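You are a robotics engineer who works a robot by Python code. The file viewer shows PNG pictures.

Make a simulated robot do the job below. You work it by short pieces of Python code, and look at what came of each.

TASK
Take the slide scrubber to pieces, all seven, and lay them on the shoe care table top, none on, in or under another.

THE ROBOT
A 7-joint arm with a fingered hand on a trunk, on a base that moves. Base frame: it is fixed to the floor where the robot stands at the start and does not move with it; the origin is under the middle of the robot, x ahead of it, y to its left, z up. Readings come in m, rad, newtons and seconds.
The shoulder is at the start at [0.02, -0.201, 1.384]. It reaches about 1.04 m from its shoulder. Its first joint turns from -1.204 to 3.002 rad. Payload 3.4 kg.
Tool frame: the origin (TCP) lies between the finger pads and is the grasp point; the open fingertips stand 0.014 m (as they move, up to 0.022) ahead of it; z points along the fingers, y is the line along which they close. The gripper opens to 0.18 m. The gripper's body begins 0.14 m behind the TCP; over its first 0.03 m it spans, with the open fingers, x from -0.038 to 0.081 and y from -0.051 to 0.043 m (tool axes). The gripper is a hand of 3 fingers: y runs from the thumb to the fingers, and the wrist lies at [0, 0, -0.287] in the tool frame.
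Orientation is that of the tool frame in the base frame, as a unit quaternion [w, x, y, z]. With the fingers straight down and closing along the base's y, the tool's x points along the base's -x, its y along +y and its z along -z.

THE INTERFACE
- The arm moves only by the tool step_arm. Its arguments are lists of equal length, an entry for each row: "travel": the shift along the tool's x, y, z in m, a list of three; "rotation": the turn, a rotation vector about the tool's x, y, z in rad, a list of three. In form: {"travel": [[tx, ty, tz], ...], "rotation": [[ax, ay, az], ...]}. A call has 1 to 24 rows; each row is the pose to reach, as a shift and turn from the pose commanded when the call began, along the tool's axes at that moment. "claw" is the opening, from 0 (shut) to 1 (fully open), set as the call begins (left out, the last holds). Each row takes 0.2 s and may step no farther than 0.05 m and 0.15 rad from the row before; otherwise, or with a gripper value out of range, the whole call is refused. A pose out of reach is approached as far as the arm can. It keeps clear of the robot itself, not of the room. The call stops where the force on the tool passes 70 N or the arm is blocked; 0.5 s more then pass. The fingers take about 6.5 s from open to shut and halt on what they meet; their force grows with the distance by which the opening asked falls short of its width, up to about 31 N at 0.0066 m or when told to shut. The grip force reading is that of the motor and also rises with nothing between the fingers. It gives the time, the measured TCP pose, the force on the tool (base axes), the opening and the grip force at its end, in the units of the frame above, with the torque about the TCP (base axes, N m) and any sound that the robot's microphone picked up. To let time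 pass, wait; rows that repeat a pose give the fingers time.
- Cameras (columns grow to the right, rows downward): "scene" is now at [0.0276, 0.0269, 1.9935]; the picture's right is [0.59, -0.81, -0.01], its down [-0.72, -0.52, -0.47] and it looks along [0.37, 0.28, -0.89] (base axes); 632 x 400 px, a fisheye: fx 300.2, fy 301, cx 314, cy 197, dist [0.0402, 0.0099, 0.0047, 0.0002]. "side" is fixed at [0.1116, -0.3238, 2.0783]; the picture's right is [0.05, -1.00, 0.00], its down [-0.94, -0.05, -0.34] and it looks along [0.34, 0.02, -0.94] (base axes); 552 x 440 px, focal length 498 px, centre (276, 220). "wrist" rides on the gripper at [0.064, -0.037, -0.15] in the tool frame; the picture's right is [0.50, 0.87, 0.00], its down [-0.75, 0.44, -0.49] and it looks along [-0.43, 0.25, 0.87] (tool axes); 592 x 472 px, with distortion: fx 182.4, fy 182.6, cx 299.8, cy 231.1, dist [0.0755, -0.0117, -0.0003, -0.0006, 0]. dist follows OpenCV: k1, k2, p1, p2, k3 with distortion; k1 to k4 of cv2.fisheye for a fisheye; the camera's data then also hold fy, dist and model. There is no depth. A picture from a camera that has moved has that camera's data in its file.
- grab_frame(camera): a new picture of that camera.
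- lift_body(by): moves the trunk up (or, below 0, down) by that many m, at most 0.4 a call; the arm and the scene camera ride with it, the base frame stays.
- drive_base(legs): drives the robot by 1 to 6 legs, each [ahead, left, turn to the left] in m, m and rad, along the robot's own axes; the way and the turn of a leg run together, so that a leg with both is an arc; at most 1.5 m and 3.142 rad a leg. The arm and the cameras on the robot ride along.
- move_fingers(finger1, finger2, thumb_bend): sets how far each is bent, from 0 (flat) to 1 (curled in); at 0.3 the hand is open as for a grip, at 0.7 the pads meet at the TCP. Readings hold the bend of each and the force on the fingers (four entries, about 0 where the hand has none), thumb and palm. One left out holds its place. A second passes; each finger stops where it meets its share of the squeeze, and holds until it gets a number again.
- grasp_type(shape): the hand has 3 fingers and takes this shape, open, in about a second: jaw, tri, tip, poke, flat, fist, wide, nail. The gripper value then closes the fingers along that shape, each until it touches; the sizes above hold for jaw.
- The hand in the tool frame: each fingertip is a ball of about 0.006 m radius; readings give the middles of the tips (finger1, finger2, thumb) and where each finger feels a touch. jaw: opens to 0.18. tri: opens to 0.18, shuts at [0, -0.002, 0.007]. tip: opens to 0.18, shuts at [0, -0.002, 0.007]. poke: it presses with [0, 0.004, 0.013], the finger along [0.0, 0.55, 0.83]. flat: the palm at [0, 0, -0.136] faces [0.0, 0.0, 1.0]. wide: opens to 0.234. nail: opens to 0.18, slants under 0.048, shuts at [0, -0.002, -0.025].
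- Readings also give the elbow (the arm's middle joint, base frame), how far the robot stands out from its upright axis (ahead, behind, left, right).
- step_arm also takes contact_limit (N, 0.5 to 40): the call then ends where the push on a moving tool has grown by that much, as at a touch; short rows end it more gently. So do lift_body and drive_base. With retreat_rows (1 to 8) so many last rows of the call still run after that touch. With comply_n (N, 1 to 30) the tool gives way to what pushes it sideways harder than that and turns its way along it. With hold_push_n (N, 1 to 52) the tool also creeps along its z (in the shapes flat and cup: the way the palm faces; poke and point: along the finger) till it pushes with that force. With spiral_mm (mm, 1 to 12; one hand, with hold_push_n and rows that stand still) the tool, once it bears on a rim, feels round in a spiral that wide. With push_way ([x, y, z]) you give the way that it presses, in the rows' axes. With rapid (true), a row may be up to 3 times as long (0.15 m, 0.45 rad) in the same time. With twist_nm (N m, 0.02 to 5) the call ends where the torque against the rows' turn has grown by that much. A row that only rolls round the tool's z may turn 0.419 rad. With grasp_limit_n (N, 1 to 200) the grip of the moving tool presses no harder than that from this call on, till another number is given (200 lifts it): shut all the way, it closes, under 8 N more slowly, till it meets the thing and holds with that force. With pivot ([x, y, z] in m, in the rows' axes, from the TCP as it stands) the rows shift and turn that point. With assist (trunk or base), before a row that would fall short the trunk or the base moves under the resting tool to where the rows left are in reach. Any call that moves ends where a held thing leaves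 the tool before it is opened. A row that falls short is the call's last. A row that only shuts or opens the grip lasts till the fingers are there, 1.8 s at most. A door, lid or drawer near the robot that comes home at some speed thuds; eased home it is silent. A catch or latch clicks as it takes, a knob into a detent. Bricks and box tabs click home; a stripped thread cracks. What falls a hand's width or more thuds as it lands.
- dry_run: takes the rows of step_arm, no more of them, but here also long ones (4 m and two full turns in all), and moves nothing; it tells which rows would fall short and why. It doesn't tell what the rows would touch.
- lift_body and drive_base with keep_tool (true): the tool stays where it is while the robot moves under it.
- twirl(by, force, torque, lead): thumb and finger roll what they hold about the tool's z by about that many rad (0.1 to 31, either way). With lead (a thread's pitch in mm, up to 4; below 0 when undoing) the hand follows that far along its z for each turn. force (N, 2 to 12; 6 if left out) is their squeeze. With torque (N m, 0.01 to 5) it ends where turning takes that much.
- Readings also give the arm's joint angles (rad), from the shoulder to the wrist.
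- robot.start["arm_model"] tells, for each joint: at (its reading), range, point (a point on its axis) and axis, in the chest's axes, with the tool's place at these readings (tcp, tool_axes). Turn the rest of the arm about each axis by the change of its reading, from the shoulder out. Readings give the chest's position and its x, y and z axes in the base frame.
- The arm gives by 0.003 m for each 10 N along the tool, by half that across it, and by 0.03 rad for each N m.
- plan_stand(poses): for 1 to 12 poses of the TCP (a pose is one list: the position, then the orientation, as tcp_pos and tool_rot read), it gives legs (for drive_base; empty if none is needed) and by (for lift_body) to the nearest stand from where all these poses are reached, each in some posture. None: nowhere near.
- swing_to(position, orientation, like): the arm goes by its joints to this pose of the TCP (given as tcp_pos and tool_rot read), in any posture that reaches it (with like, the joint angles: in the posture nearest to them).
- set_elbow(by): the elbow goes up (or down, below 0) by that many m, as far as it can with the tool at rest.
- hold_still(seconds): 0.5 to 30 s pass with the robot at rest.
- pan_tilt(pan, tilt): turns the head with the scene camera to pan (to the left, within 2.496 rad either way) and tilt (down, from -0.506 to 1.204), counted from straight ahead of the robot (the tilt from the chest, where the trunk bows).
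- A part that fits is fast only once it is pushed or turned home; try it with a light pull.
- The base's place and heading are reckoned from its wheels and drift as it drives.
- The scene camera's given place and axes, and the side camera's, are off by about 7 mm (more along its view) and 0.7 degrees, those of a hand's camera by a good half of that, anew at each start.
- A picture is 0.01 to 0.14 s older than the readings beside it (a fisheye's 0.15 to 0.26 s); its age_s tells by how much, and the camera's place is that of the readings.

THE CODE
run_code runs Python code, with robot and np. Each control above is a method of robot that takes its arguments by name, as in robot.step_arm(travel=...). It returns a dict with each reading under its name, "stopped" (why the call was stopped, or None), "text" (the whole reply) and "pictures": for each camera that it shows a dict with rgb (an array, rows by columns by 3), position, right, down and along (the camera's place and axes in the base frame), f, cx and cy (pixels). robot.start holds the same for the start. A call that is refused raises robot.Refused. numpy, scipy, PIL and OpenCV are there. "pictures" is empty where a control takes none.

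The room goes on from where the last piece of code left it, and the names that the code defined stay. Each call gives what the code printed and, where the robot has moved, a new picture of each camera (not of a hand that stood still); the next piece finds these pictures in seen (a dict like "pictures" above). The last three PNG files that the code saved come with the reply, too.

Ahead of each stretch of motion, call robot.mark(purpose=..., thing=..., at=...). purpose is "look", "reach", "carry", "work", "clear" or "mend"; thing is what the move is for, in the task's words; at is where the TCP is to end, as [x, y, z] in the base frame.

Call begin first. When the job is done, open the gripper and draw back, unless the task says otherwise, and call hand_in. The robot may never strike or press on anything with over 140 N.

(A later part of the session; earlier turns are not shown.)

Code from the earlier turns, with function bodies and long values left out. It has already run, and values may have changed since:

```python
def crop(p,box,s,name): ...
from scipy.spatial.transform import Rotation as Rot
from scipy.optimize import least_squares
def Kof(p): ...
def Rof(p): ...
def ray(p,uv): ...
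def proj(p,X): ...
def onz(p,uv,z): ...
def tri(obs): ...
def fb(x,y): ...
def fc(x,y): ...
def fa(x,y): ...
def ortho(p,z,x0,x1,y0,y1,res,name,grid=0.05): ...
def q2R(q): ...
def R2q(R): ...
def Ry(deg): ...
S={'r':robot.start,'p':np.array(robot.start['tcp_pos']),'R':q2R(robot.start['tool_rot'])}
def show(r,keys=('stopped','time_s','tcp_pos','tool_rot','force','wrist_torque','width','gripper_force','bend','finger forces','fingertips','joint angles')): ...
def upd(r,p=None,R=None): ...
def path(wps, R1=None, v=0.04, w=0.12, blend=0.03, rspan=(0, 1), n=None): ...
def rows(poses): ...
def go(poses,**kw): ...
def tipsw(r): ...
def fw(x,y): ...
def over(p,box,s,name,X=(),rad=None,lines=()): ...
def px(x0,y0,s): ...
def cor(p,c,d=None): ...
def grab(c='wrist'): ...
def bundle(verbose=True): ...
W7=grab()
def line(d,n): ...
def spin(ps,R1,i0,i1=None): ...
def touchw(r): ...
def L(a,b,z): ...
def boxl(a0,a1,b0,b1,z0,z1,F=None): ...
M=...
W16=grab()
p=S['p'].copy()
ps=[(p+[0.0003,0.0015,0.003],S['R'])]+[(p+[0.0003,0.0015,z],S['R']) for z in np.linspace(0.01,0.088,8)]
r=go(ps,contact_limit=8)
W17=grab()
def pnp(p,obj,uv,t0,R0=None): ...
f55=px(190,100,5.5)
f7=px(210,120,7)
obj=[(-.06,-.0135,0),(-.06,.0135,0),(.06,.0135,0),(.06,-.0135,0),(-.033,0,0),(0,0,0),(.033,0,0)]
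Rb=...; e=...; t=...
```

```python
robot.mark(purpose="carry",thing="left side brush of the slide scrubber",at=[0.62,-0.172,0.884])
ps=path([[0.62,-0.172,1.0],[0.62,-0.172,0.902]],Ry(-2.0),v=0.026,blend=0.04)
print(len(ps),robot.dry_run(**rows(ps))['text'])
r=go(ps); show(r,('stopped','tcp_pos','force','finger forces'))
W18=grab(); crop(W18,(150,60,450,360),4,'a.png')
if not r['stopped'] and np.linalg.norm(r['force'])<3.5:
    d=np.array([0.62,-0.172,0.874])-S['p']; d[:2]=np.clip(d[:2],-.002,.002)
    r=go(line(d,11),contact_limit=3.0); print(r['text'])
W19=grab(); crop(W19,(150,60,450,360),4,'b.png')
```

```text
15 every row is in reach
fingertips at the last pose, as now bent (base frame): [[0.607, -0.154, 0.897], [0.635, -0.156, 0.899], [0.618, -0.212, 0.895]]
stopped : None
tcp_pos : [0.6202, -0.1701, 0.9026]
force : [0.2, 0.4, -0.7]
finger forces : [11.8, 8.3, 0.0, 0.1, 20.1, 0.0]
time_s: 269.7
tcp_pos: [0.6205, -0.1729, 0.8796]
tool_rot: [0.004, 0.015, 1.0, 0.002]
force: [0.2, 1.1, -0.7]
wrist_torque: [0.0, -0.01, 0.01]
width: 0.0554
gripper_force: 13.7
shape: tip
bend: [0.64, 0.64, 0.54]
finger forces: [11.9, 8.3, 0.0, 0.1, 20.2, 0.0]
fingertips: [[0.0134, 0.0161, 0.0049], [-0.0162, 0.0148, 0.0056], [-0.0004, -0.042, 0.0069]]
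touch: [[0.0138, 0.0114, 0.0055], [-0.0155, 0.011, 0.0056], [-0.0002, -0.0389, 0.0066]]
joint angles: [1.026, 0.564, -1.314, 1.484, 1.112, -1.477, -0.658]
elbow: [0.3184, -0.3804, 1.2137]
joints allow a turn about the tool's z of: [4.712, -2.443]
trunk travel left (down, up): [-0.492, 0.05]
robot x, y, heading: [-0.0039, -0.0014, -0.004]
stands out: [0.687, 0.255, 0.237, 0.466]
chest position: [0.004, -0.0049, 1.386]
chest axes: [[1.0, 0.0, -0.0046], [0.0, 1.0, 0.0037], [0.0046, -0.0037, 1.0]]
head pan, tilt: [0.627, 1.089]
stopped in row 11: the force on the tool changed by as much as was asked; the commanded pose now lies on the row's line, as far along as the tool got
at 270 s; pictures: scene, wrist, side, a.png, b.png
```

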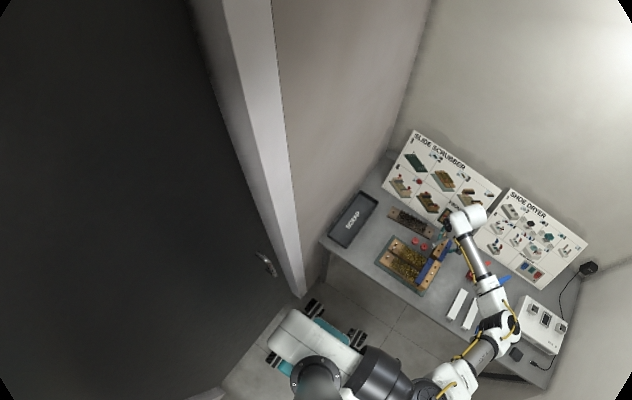

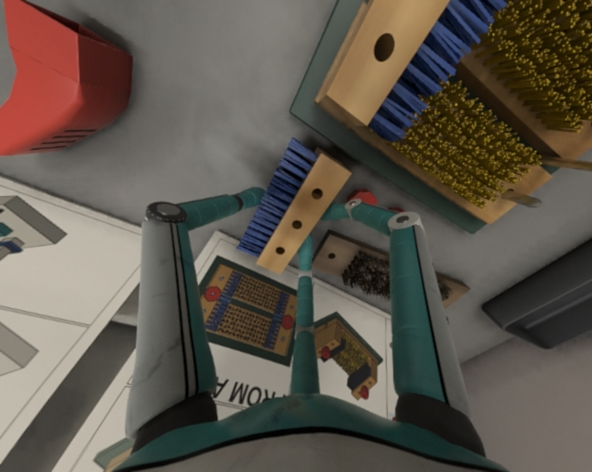

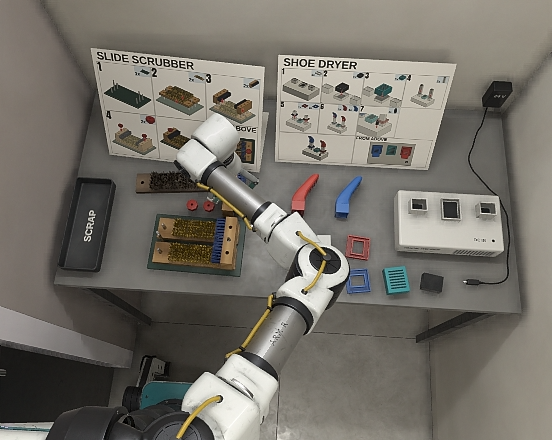

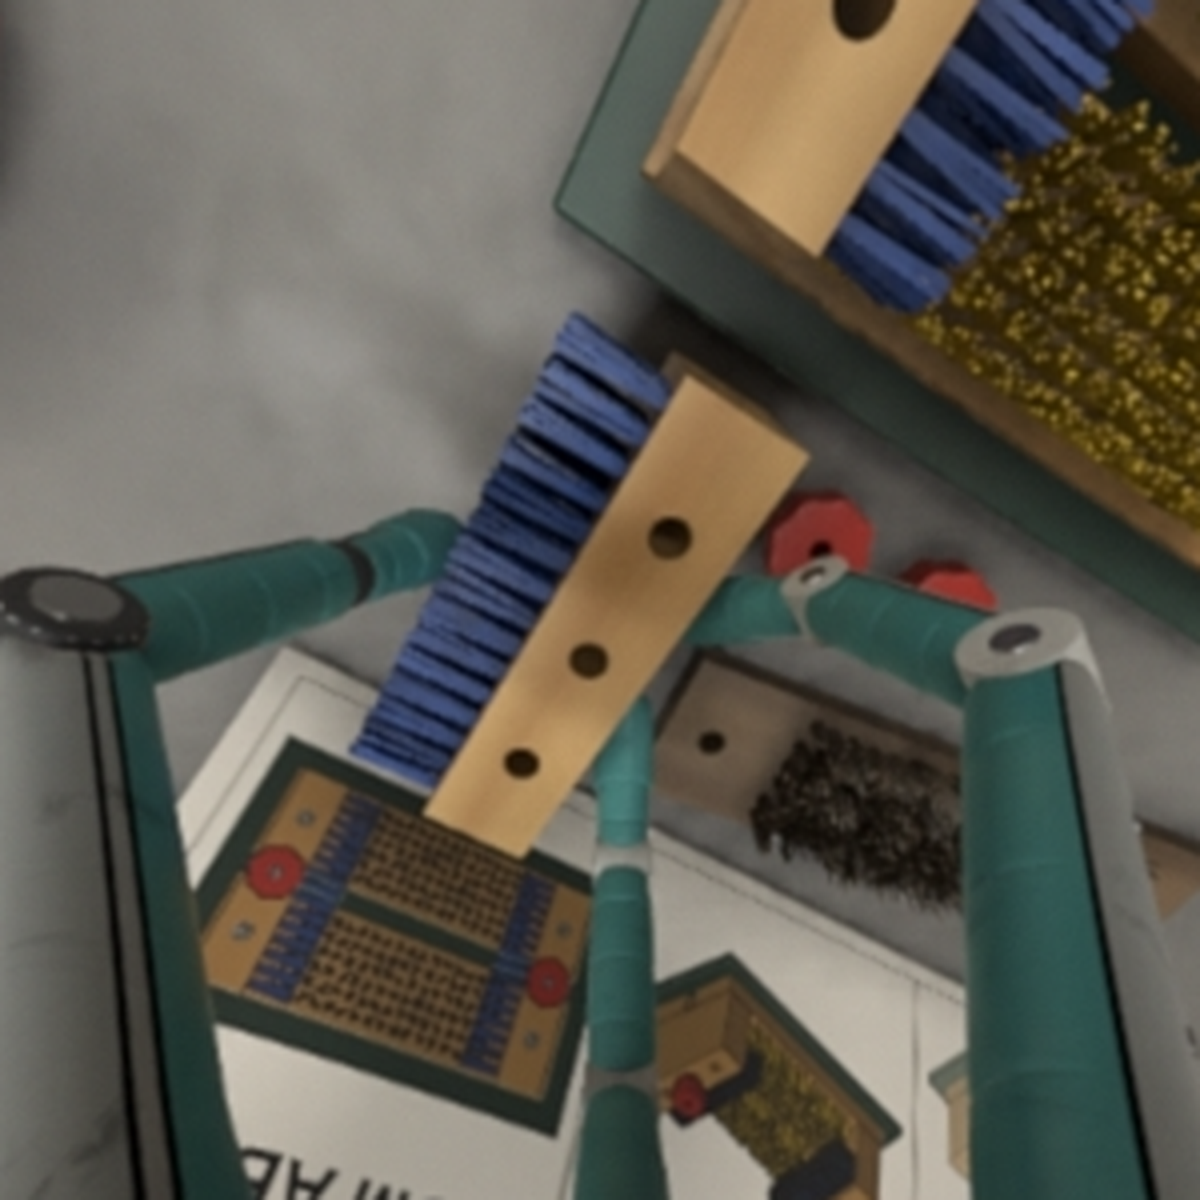

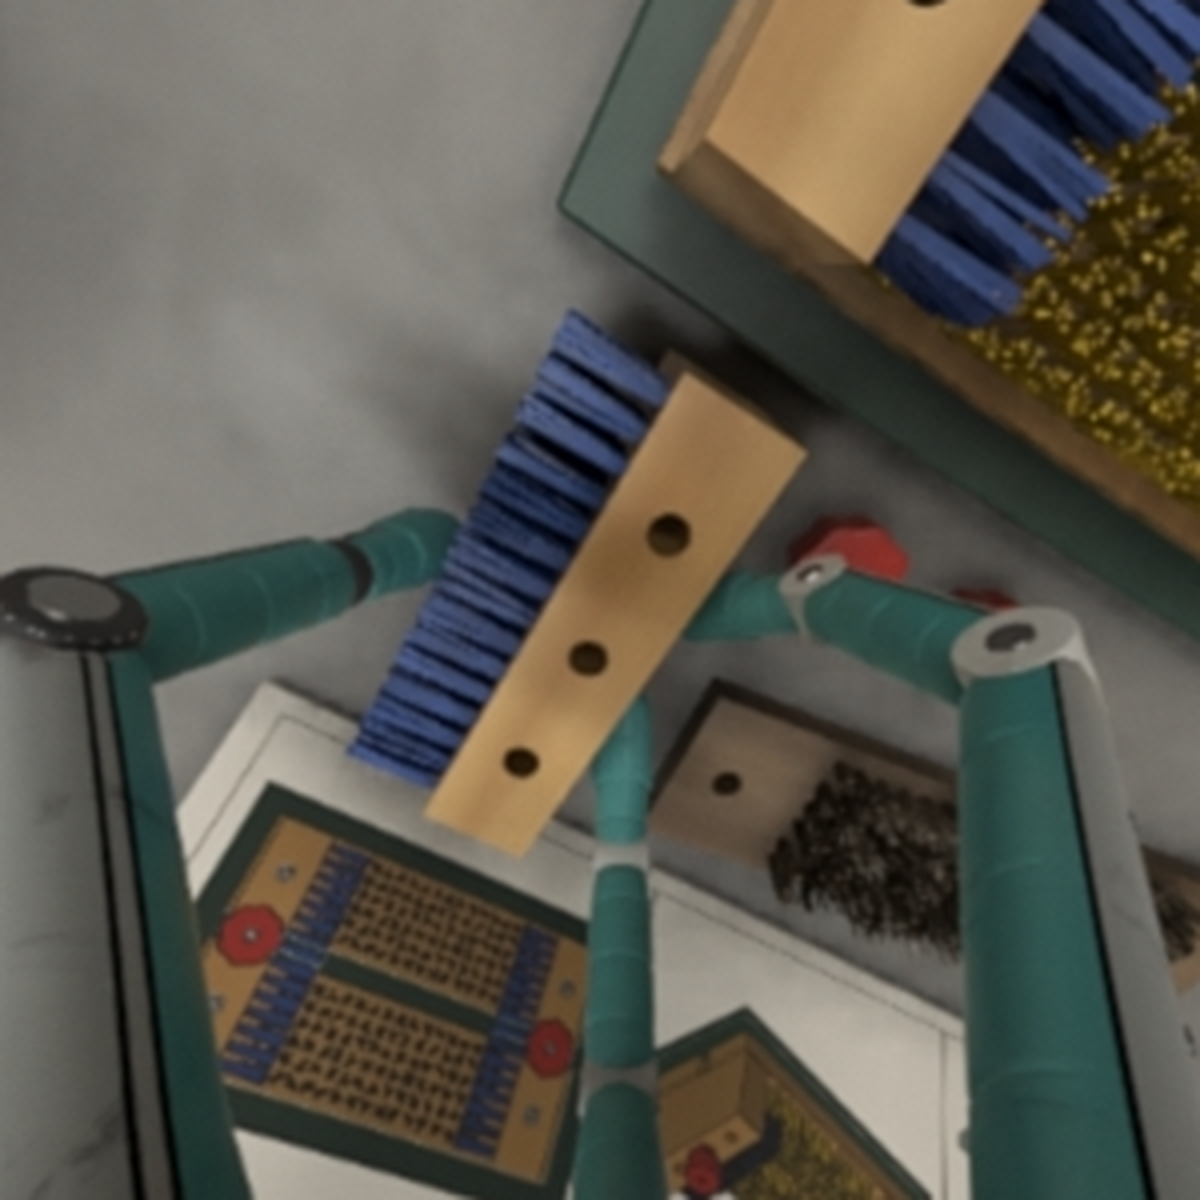

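```python
robot.mark(purpose="clear",thing="left side brush of the slide scrubber",at=[0.62,-0.173,0.95])
r=go([(S['p'],S['R'])],claw=0.52); print(r['text'])
W20=grab(); crop(W20,(150,60,450,360),4,'b.png')
```

```text
time_s: 271.5
tcp_pos: [0.6194, -0.1726, 0.8792]
tool_rot: [0.004, 0.015, 1.0, 0.002]
force: [-0.2, 0.3, 0.1]
mean force: [0.0, 0.15, 0.1]
wrist_torque: [0.0, 0.03, 0.0]
width: 0.0938
gripper_force: 0.1
shape: tip
bend: [0.49, 0.49, 0.49]
finger forces: [0.0, 0.0, 0.0, 0.1, 0.1, 0.0]
fingertips: [[0.0456, 0.0265, 0.0072], [-0.0453, 0.0272, 0.0073], [0.0, -0.054, 0.0072]]
joint angles: [1.025, 0.565, -1.314, 1.487, 1.112, -1.477, -0.654]
elbow: [0.3142, -0.379, 1.2174]
joints allow a turn about the tool's z of: [4.712, -2.443]
trunk travel left (down, up): [-0.492, 0.05]
robot x, y, heading: [-0.0038, -0.0014, -0.004]
stands out: [0.697, 0.256, 0.237, 0.466]
chest position: [0.0042, -0.005, 1.3861]
chest axes: [[1.0, 0.0, -0.0047], [0.0, 1.0, 0.0037], [0.0047, -0.0037, 1.0]]
head pan, tilt: [0.627, 1.089]
at 272 s; pictures: scene, wrist, side, b.png
```

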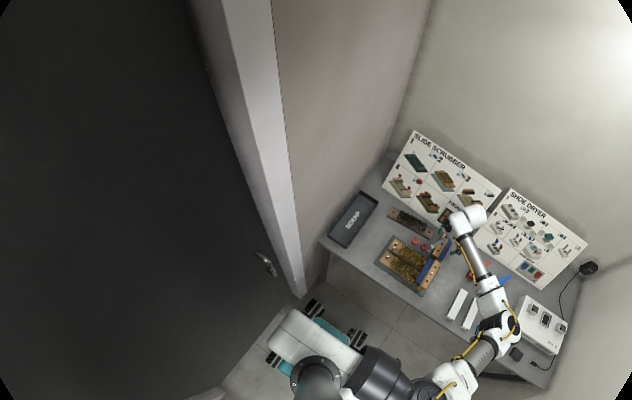

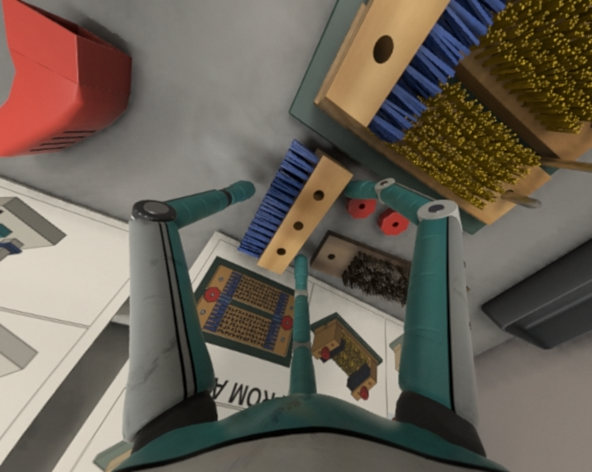

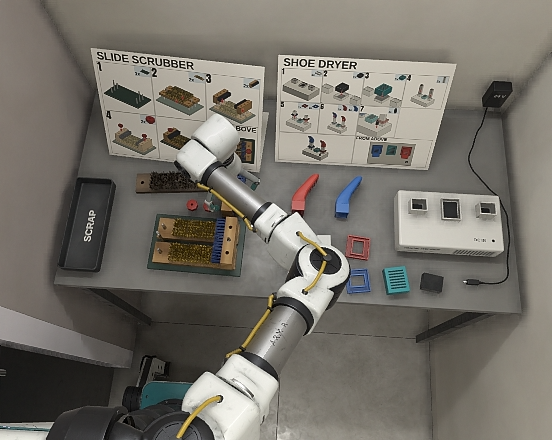

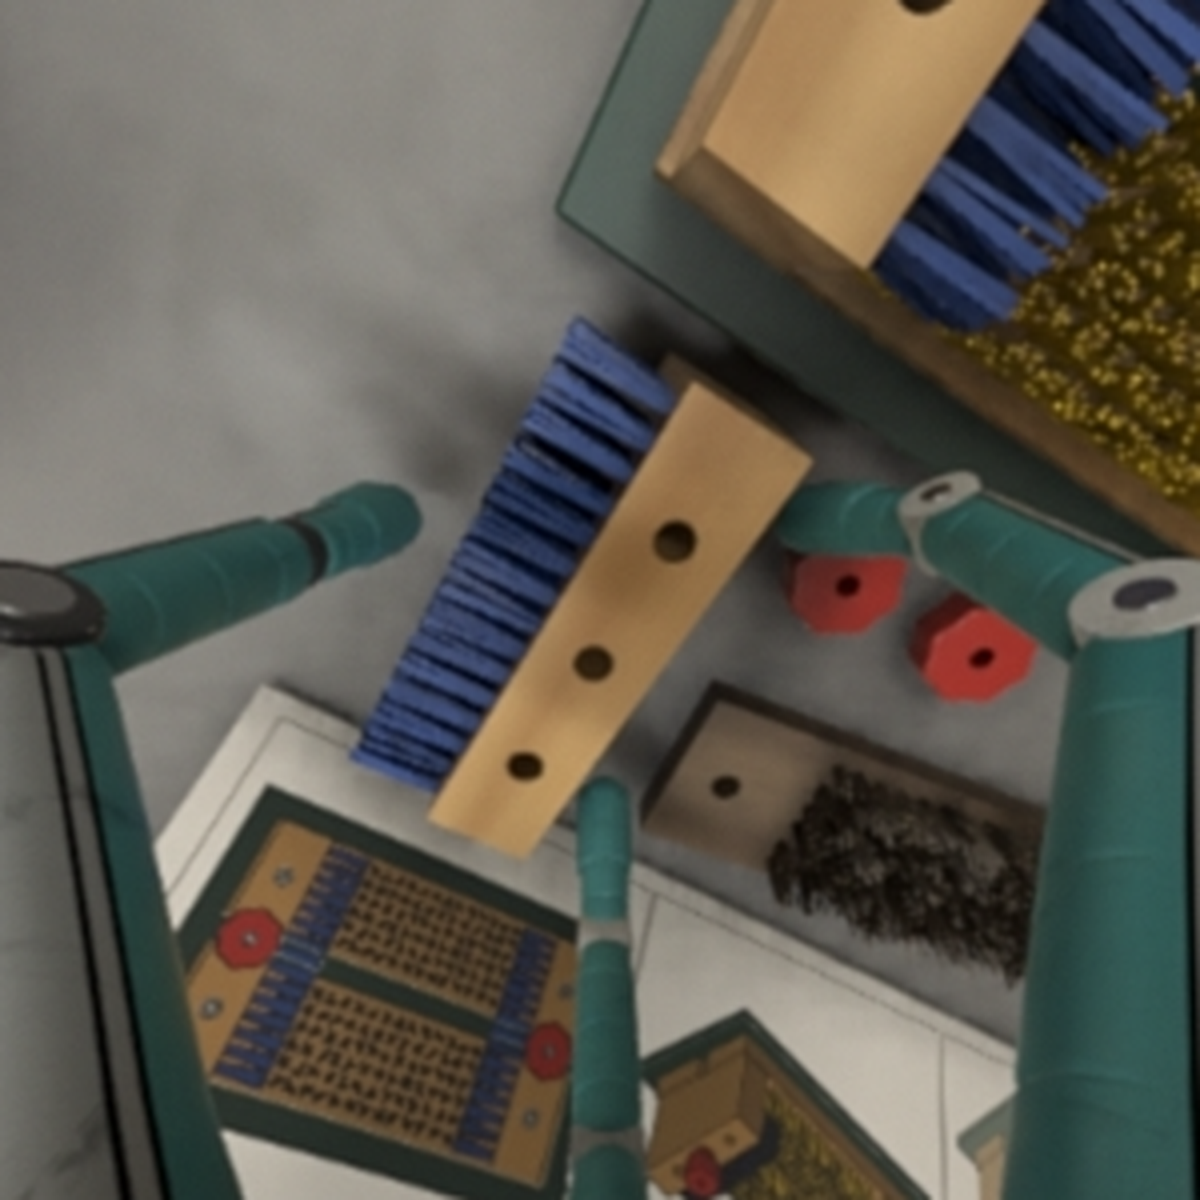

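```python
g=L(-0.001,-0.0635,0.9035)
robot.mark(purpose="reach",thing="right side brush of the slide scrubber",at=g.tolist())
p=S['p'].copy()
ps=path([[p[0],p[1],0.965],[g[0],g[1],0.965],g],Ry(-2.3),v=0.024,blend=0.03)
r=go(ps); show(r,('stopped','tcp_pos','force','finger forces'))
W21=grab(); over(cor(W21,'wrist'),(200,110,400,300),6,'a.png',lines=M)
if not r['stopped'] and max(r['finger forces'])<1:
    r=go([(g,Ry(-2.3))]*2,claw=0.0,grasp_limit_n=14); print(r['text']); print(touchw(r))
W22=grab(); over(cor(W22,'wrist'),(200,110,400,300),6,'b.png',lines=M)
```

```text
stopped : None
tcp_pos : [0.4776, -0.1618, 0.9046]
force : [0.9, 1.0, -0.2]
finger forces : [0.1, 0.0, 0.1, 0.1, 0.0, 0.0]
time_s: 275.7
tcp_pos: [0.4744, -0.1628, 0.9049]
tool_rot: [0.003, 0.021, 1.0, 0.0]
force: [-0.1, -0.5, 0.7]
wrist_torque: [-0.01, 0.05, -0.01]
width: 0.0708
gripper_force: 0.1
shape: tip
bend: [0.54, 0.54, 0.54]
finger forces: [0.1, 0.1, 0.1, 0.0, 1.0, 0.0]
fingertips: [[0.0374, 0.0212, 0.0073], [-0.0375, 0.0208, 0.0068], [-0.0001, -0.0414, 0.0073]]
touch: [-, -, [0.0004, -0.0367, 0.0081]]
joint angles: [0.899, 0.794, -1.314, 2.049, 1.045, -1.569, -0.335]
elbow: [0.2546, -0.4539, 1.2127]
joints allow a turn about the tool's z of: [3.665, -2.793]
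trunk travel left (down, up): [-0.492, 0.05]
robot x, y, heading: [-0.0038, -0.0014, -0.004]
stands out: [0.55, 0.256, 0.237, 0.534]
chest position: [0.0034, -0.0069, 1.3868]
chest axes: [[1.0, 0.0, -0.0039], [0.0, 1.0, 0.0042], [0.0039, -0.0042, 1.0]]
head pan, tilt: [0.627, 1.089]
[None, None, array([ 0.4725, -0.1995,  0.8968])]
at 276 s; pictures: scene, wrist, side, a.png, b.png
```

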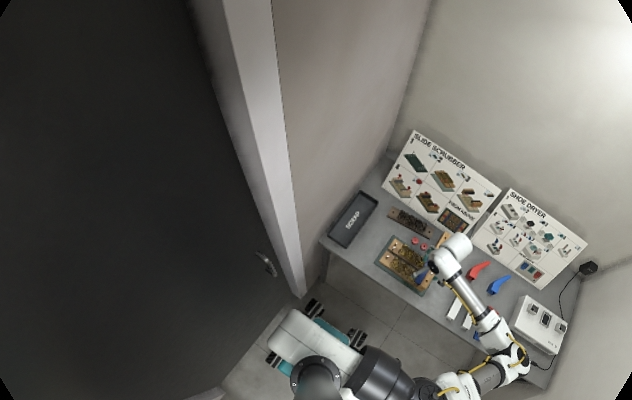

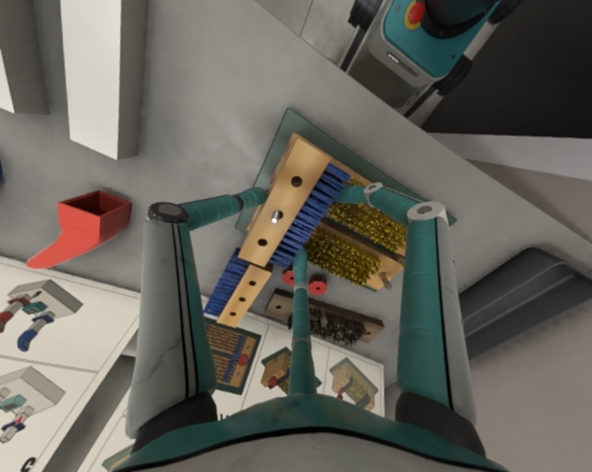

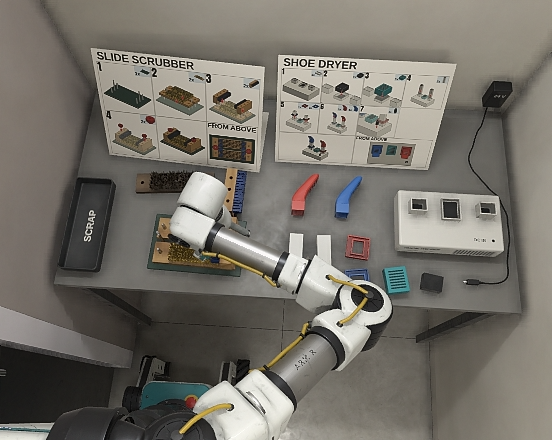

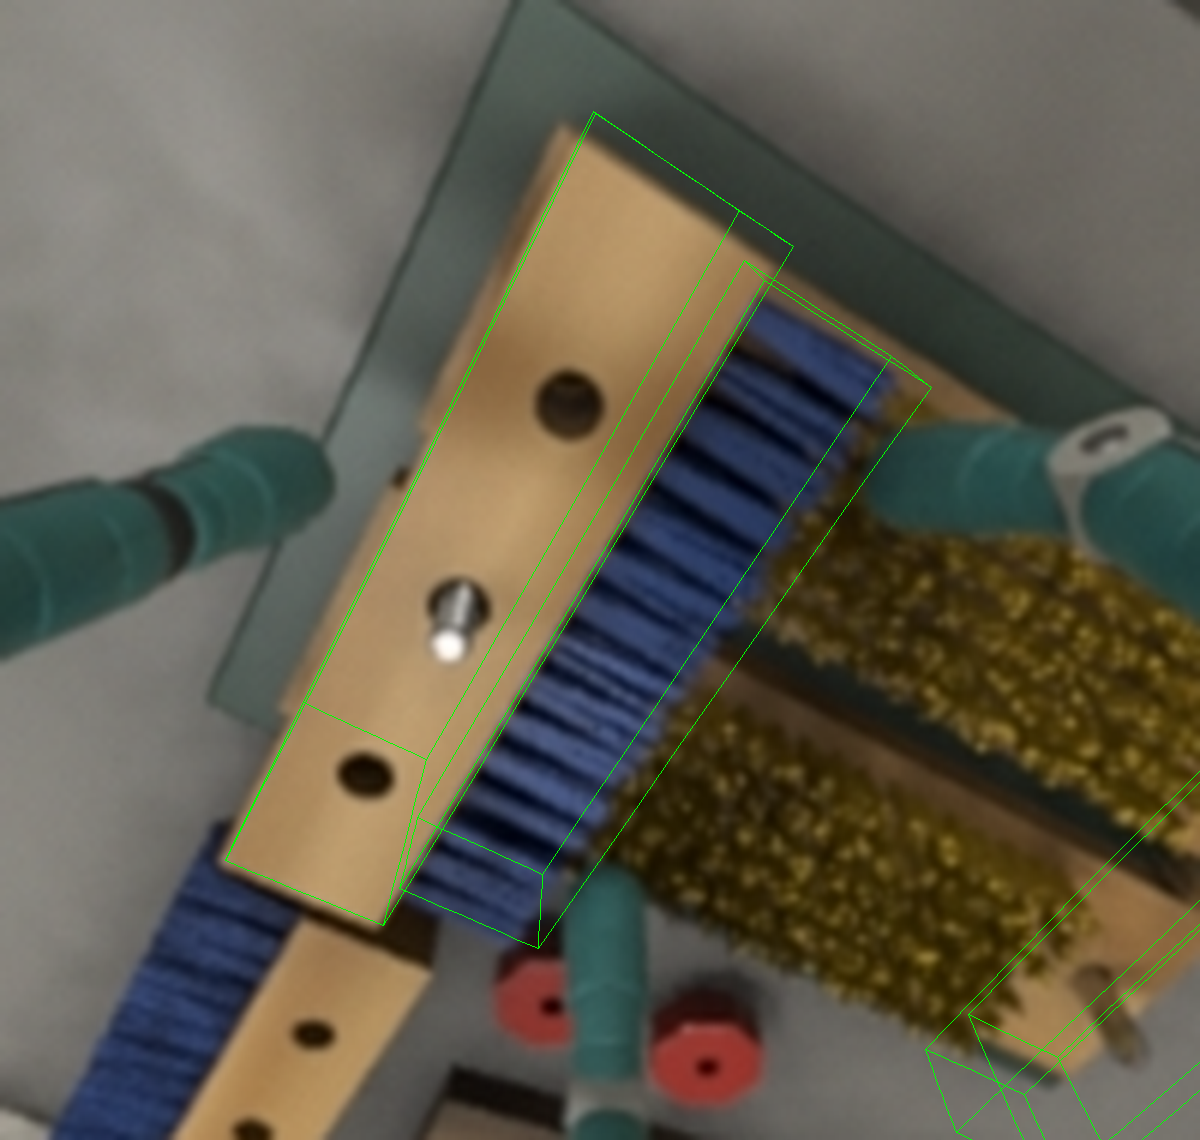

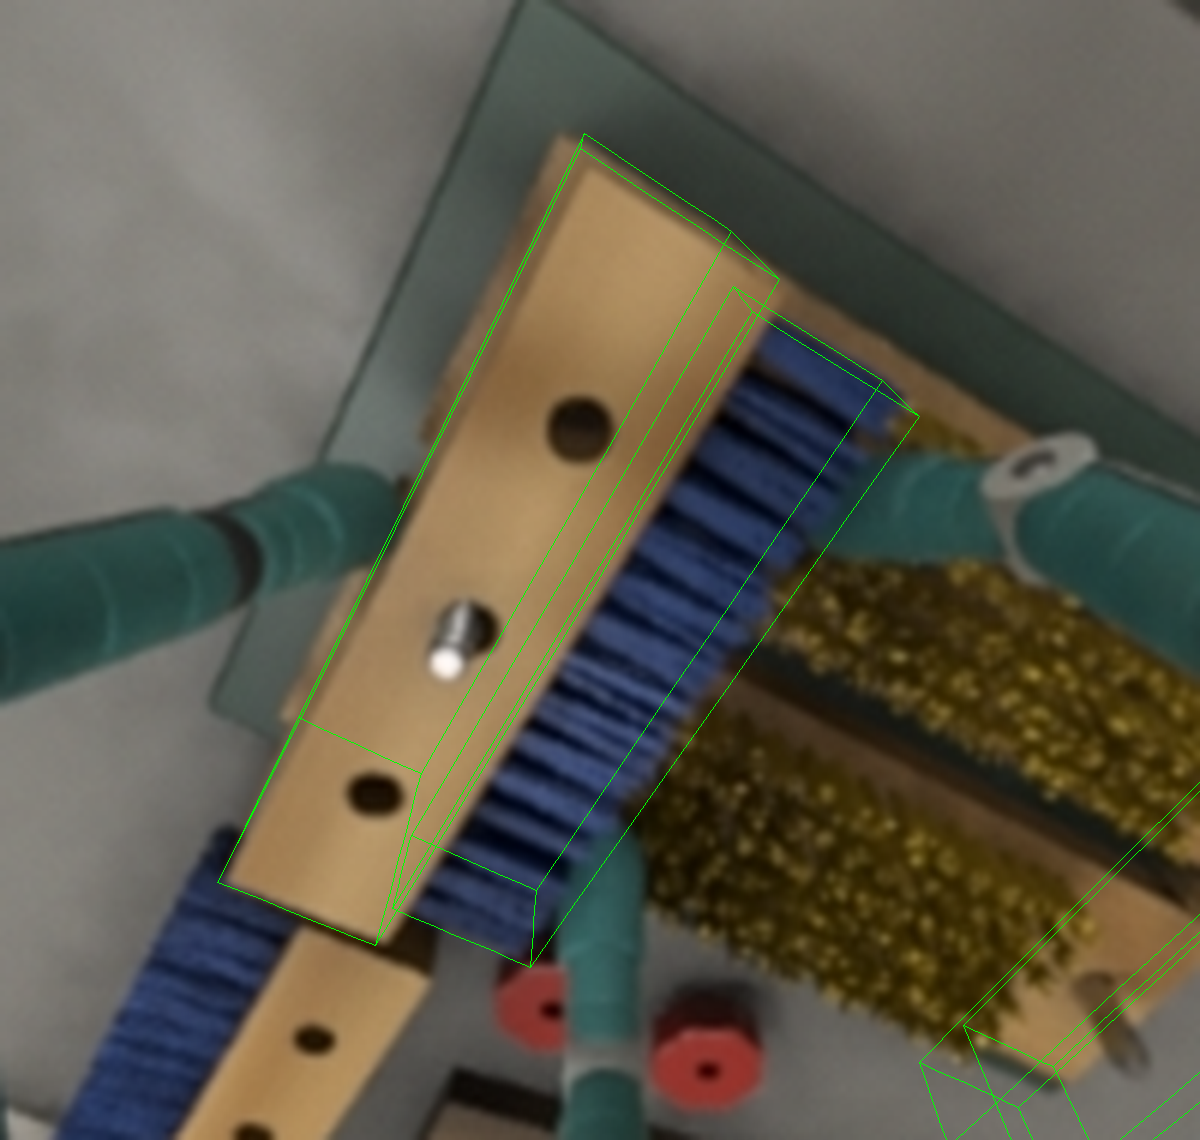

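```python
q=robot.grab_frame(camera='wrist'); print(q['text'][:900])
if q.get('gripper_force',0)<10:
    r=go([(S['p'],S['R'])],claw=0.0); show(r)
else: upd(q) if 'tcp_pos' in q else None
W22=grab(); over(cor(W22,'wrist'),(200,110,400,300),6,'b.png',lines=M)
```

```text
taken
stopped : None
time_s : 276.6
tcp_pos : [0.4744, -0.1624, 0.9048]
tool_rot : [0.003, 0.021, 1.0, 0.001]
force : [-0.2, 0.5, 0.0]
wrist_torque : [-0.01, 0.02, 0.01]
width : 0.0618
gripper_force : 14.2
bend : [0.59, 0.59, 0.54]
finger forces : [2.8, 2.9, 0.0, 0.0, 5.1, 0.1]
fingertips : [[0.0259, 0.016, 0.0063], [-0.026, 0.0179, 0.007], [0.0003, -0.0435, 0.0068]]
joint angles : [0.899, 0.794, -1.314, 2.049, 1.047, -1.567, -0.335]
at 277 s; pictures: scene, wrist, side, b.png
```

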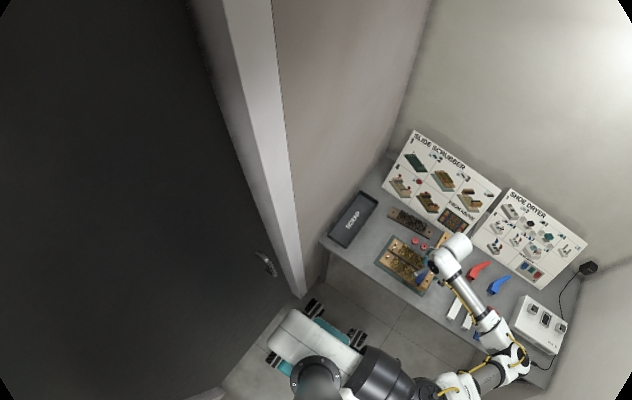

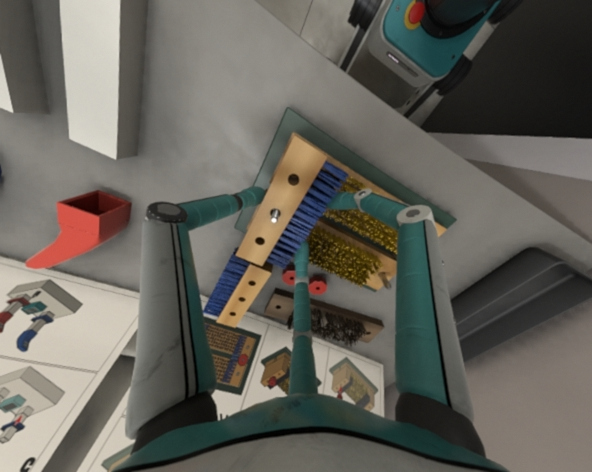

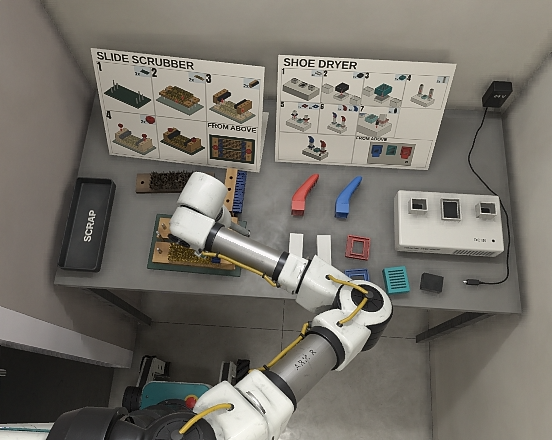

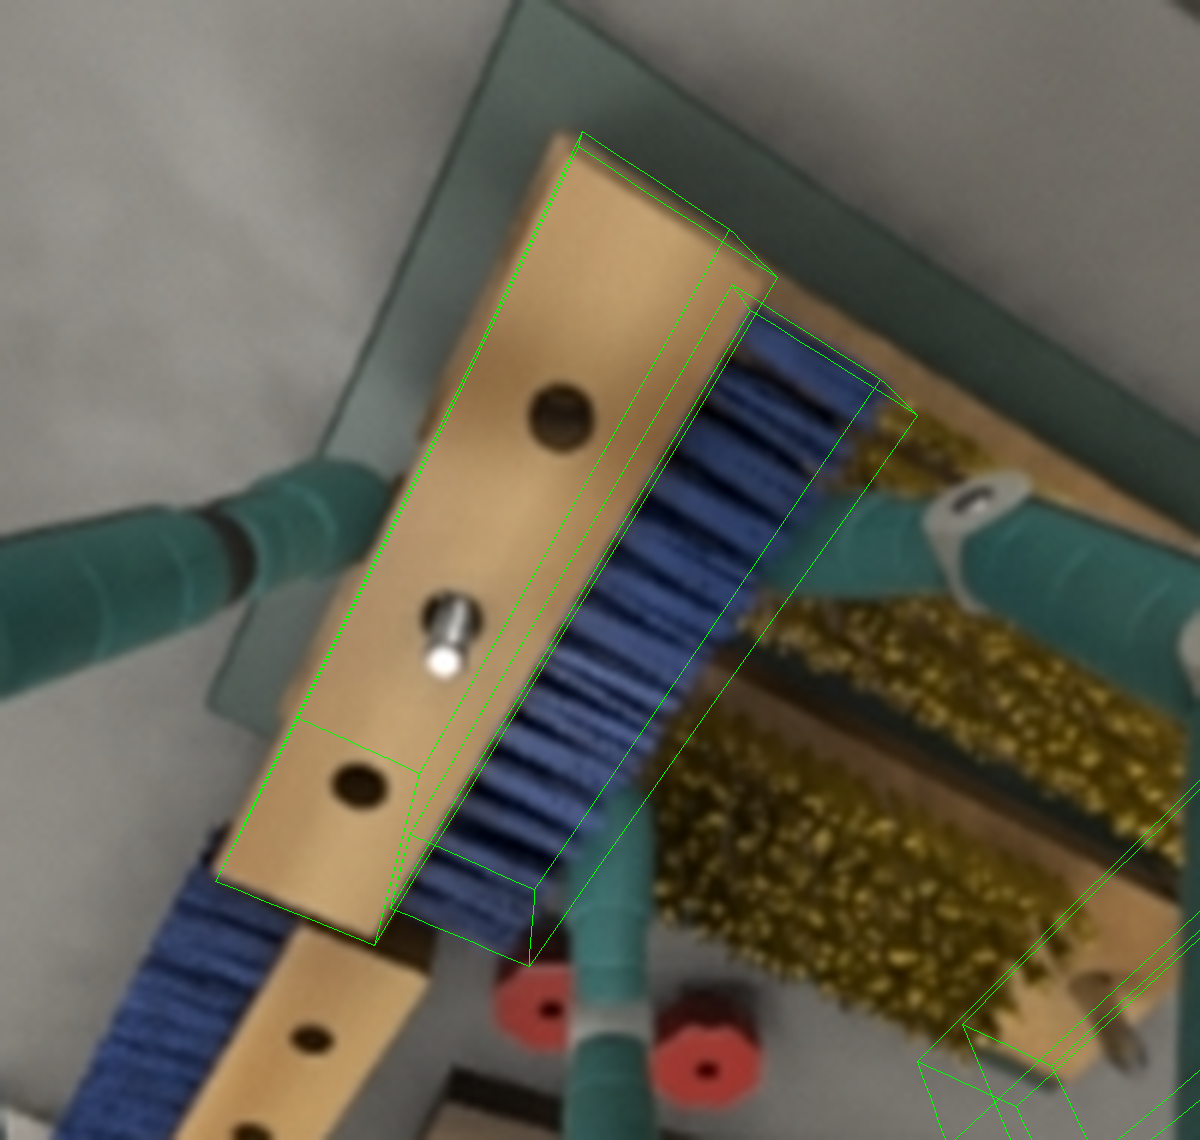

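```python
robot.mark(purpose="work",thing="right side brush of the slide scrubber",at=[0.475,-0.162,0.992])
p=S['p'].copy()
ps=[(p+[0.0005,0.0,0.002],S['R'])]+[(p+[0.0005,0.0003,z],S['R']) for z in np.linspace(0.008,0.088,8)]
r=go(ps,contact_limit=8); print(r['text'])
W23=grab(); crop(W23,(200,110,400,300),6,'a.png'); crop(grab('scene'),(360,190,470,300),9,'b.png')
```

```text
time_s: 280.7
tcp_pos: [0.4764, -0.1629, 0.991]
tool_rot: [0.003, 0.021, 1.0, 0.001]
force: [0.2, -0.5, -1.4]
wrist_torque: [0.02, -0.01, 0.01]
width: 0.0541
gripper_force: 14.3
shape: tip
bend: [0.65, 0.65, 0.54]
finger forces: [8.5, 8.3, 0.0, 0.0, 16.8, 0.0]
fingertips: [[0.0116, 0.0161, 0.0031], [-0.0138, 0.0158, 0.0052], [0.0003, -0.042, 0.0073]]
touch: [[0.0124, 0.0126, 0.0046], [-0.0131, 0.0124, 0.0051], [-0.0003, -0.0394, 0.0067]]
joint angles: [1.009, 0.817, -1.222, 2.155, 1.206, -1.712, -0.286]
elbow: [0.2683, -0.4605, 1.2428]
joints allow a turn about the tool's z of: [3.316, -2.793]
trunk travel left (down, up): [-0.492, 0.05]
robot x, y, heading: [-0.0038, -0.0014, -0.004]
stands out: [0.541, 0.256, 0.237, 0.543]
chest position: [0.0037, -0.0068, 1.3868]
chest axes: [[1.0, 0.0, -0.0041], [0.0, 1.0, 0.0042], [0.0041, -0.0042, 1.0]]
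head pan, tilt: [0.627, 1.089]
at 281 s; pictures: scene, wrist, side, a.png, b.png
```

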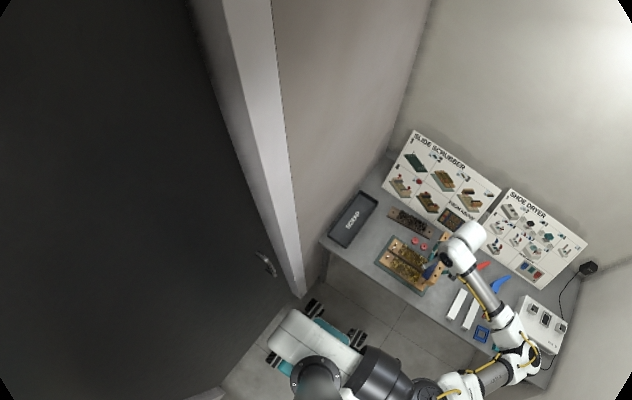

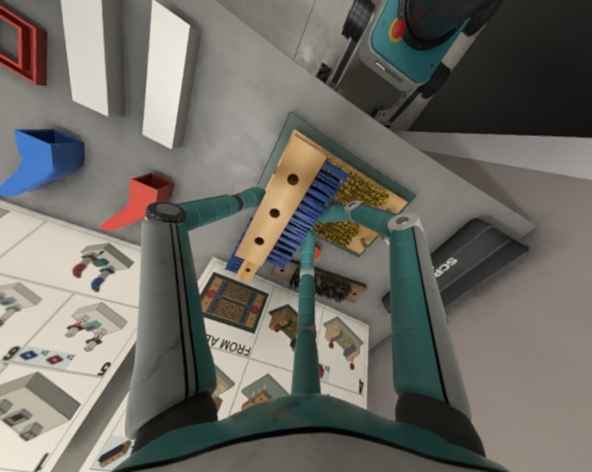

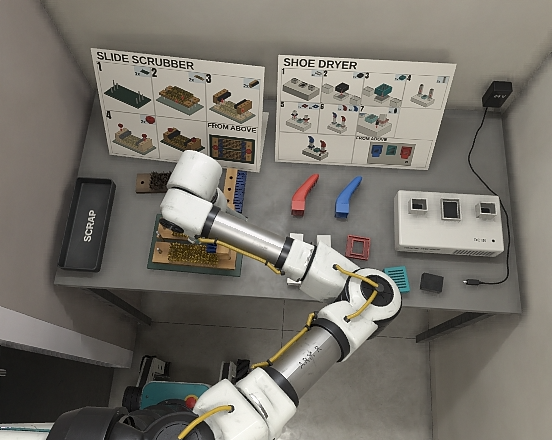

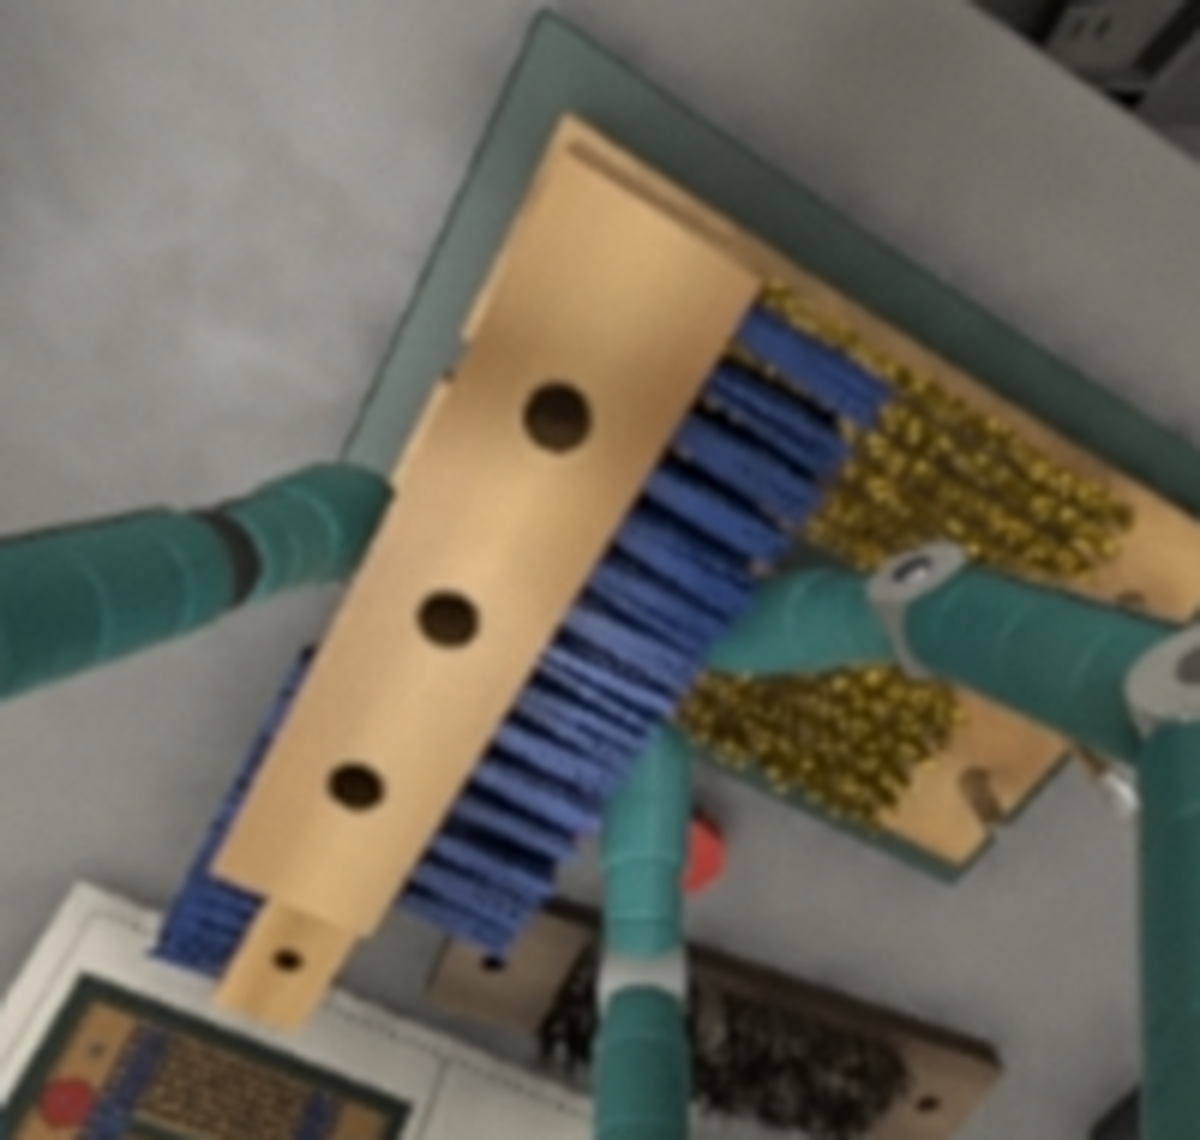

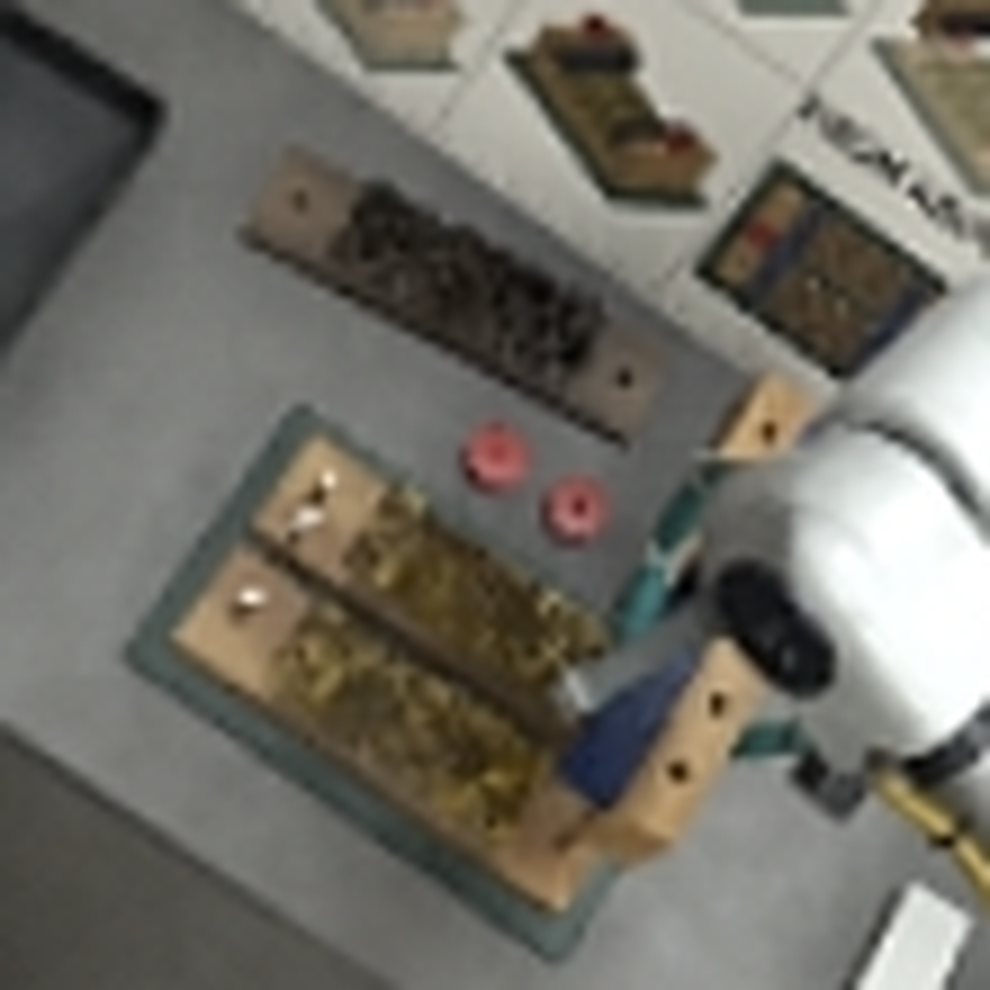

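```python
f6=px(200,110,6)
t,Rb,e=pnp(W23,obj,[f6(*u) for u in [(568,155),(762,283),(368,938),(211,872),(557,417),(448,619),(356,787)]],[.477,-.187,1.0]); print(t,t-S['p'],Rb.as_euler('xyz',degrees=True),e)
robot.mark(purpose="carry",thing="right side brush of the slide scrubber",at=[0.648,-0.275,0.88])
ps=path([[0.648,-0.275,0.998],[0.648,-0.275,0.896]],Ry(-2.0),v=0.026,blend=0.04)
print(len(ps),robot.dry_run(**rows(ps))['text'])
r=go(ps); show(r,('stopped','tcp_pos','force','finger forces'))
if not r['stopped'] and np.linalg.norm(r['force'])<3.5:
    d=np.array([0.648,-0.275,0.872])-S['p']; d[:2]=np.clip(d[:2],-.002,.002)
    r=go(line(d,10),contact_limit=3.0); print(r['text'])
W24=grab(); crop(W24,(150,60,450,360),4,'b.png')
```

```text
[ 0.4776 -0.1876  1.0001] [ 0.0012 -0.0247  0.0091] [ 1.3609  0.042  -2.455 ] 0.5704099117012902
15 every row is in reach
fingertips at the last pose, as now bent (base frame): [[0.636, -0.259, 0.893], [0.661, -0.26, 0.892], [0.646, -0.317, 0.891]]
stopped : None
tcp_pos : [0.6471, -0.2762, 0.8968]
force : [0.1, -0.5, -0.5]
finger forces : [8.8, 8.2, 0.0, 0.1, 16.8, 0.0]
time_s: 287.0
tcp_pos: [0.6484, -0.2751, 0.8797]
tool_rot: [0.0, 0.02, 1.0, -0.004]
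force: [-0.3, 0.1, -0.4]
wrist_torque: [-0.04, 0.01, 0.0]
width: 0.0543
gripper_force: 14.2
shape: tip
bend: [0.65, 0.65, 0.54]
finger forces: [8.7, 8.1, 0.1, 0.0, 17.0, 0.0]
fingertips: [[0.0124, 0.0161, 0.0049], [-0.012, 0.0155, 0.0035], [0.0003, -0.042, 0.0073]]
touch: [[0.0119, 0.0116, 0.0042], [-0.0121, 0.0118, 0.0039], [-0.0005, -0.0394, 0.0075]]
joint angles: [1.033, 0.632, -1.255, 1.326, 1.148, -1.454, -0.88]
elbow: [0.3072, -0.4044, 1.2258]
joints allow a turn about the tool's z of: [4.712, -2.094]
trunk travel left (down, up): [-0.492, 0.051]
robot x, y, heading: [-0.0039, -0.0014, -0.004]
stands out: [0.713, 0.255, 0.237, 0.491]
chest position: [0.0039, -0.0058, 1.3855]
chest axes: [[1.0, 0.0, -0.0046], [0.0, 1.0, 0.0041], [0.0046, -0.0041, 1.0]]
head pan, tilt: [0.627, 1.089]
stopped in row 10: the force on the tool changed by as much as was asked; the commanded pose now lies on the row's line, as far along as the tool got
at 287 s; pictures: scene, wrist, side, b.png
```

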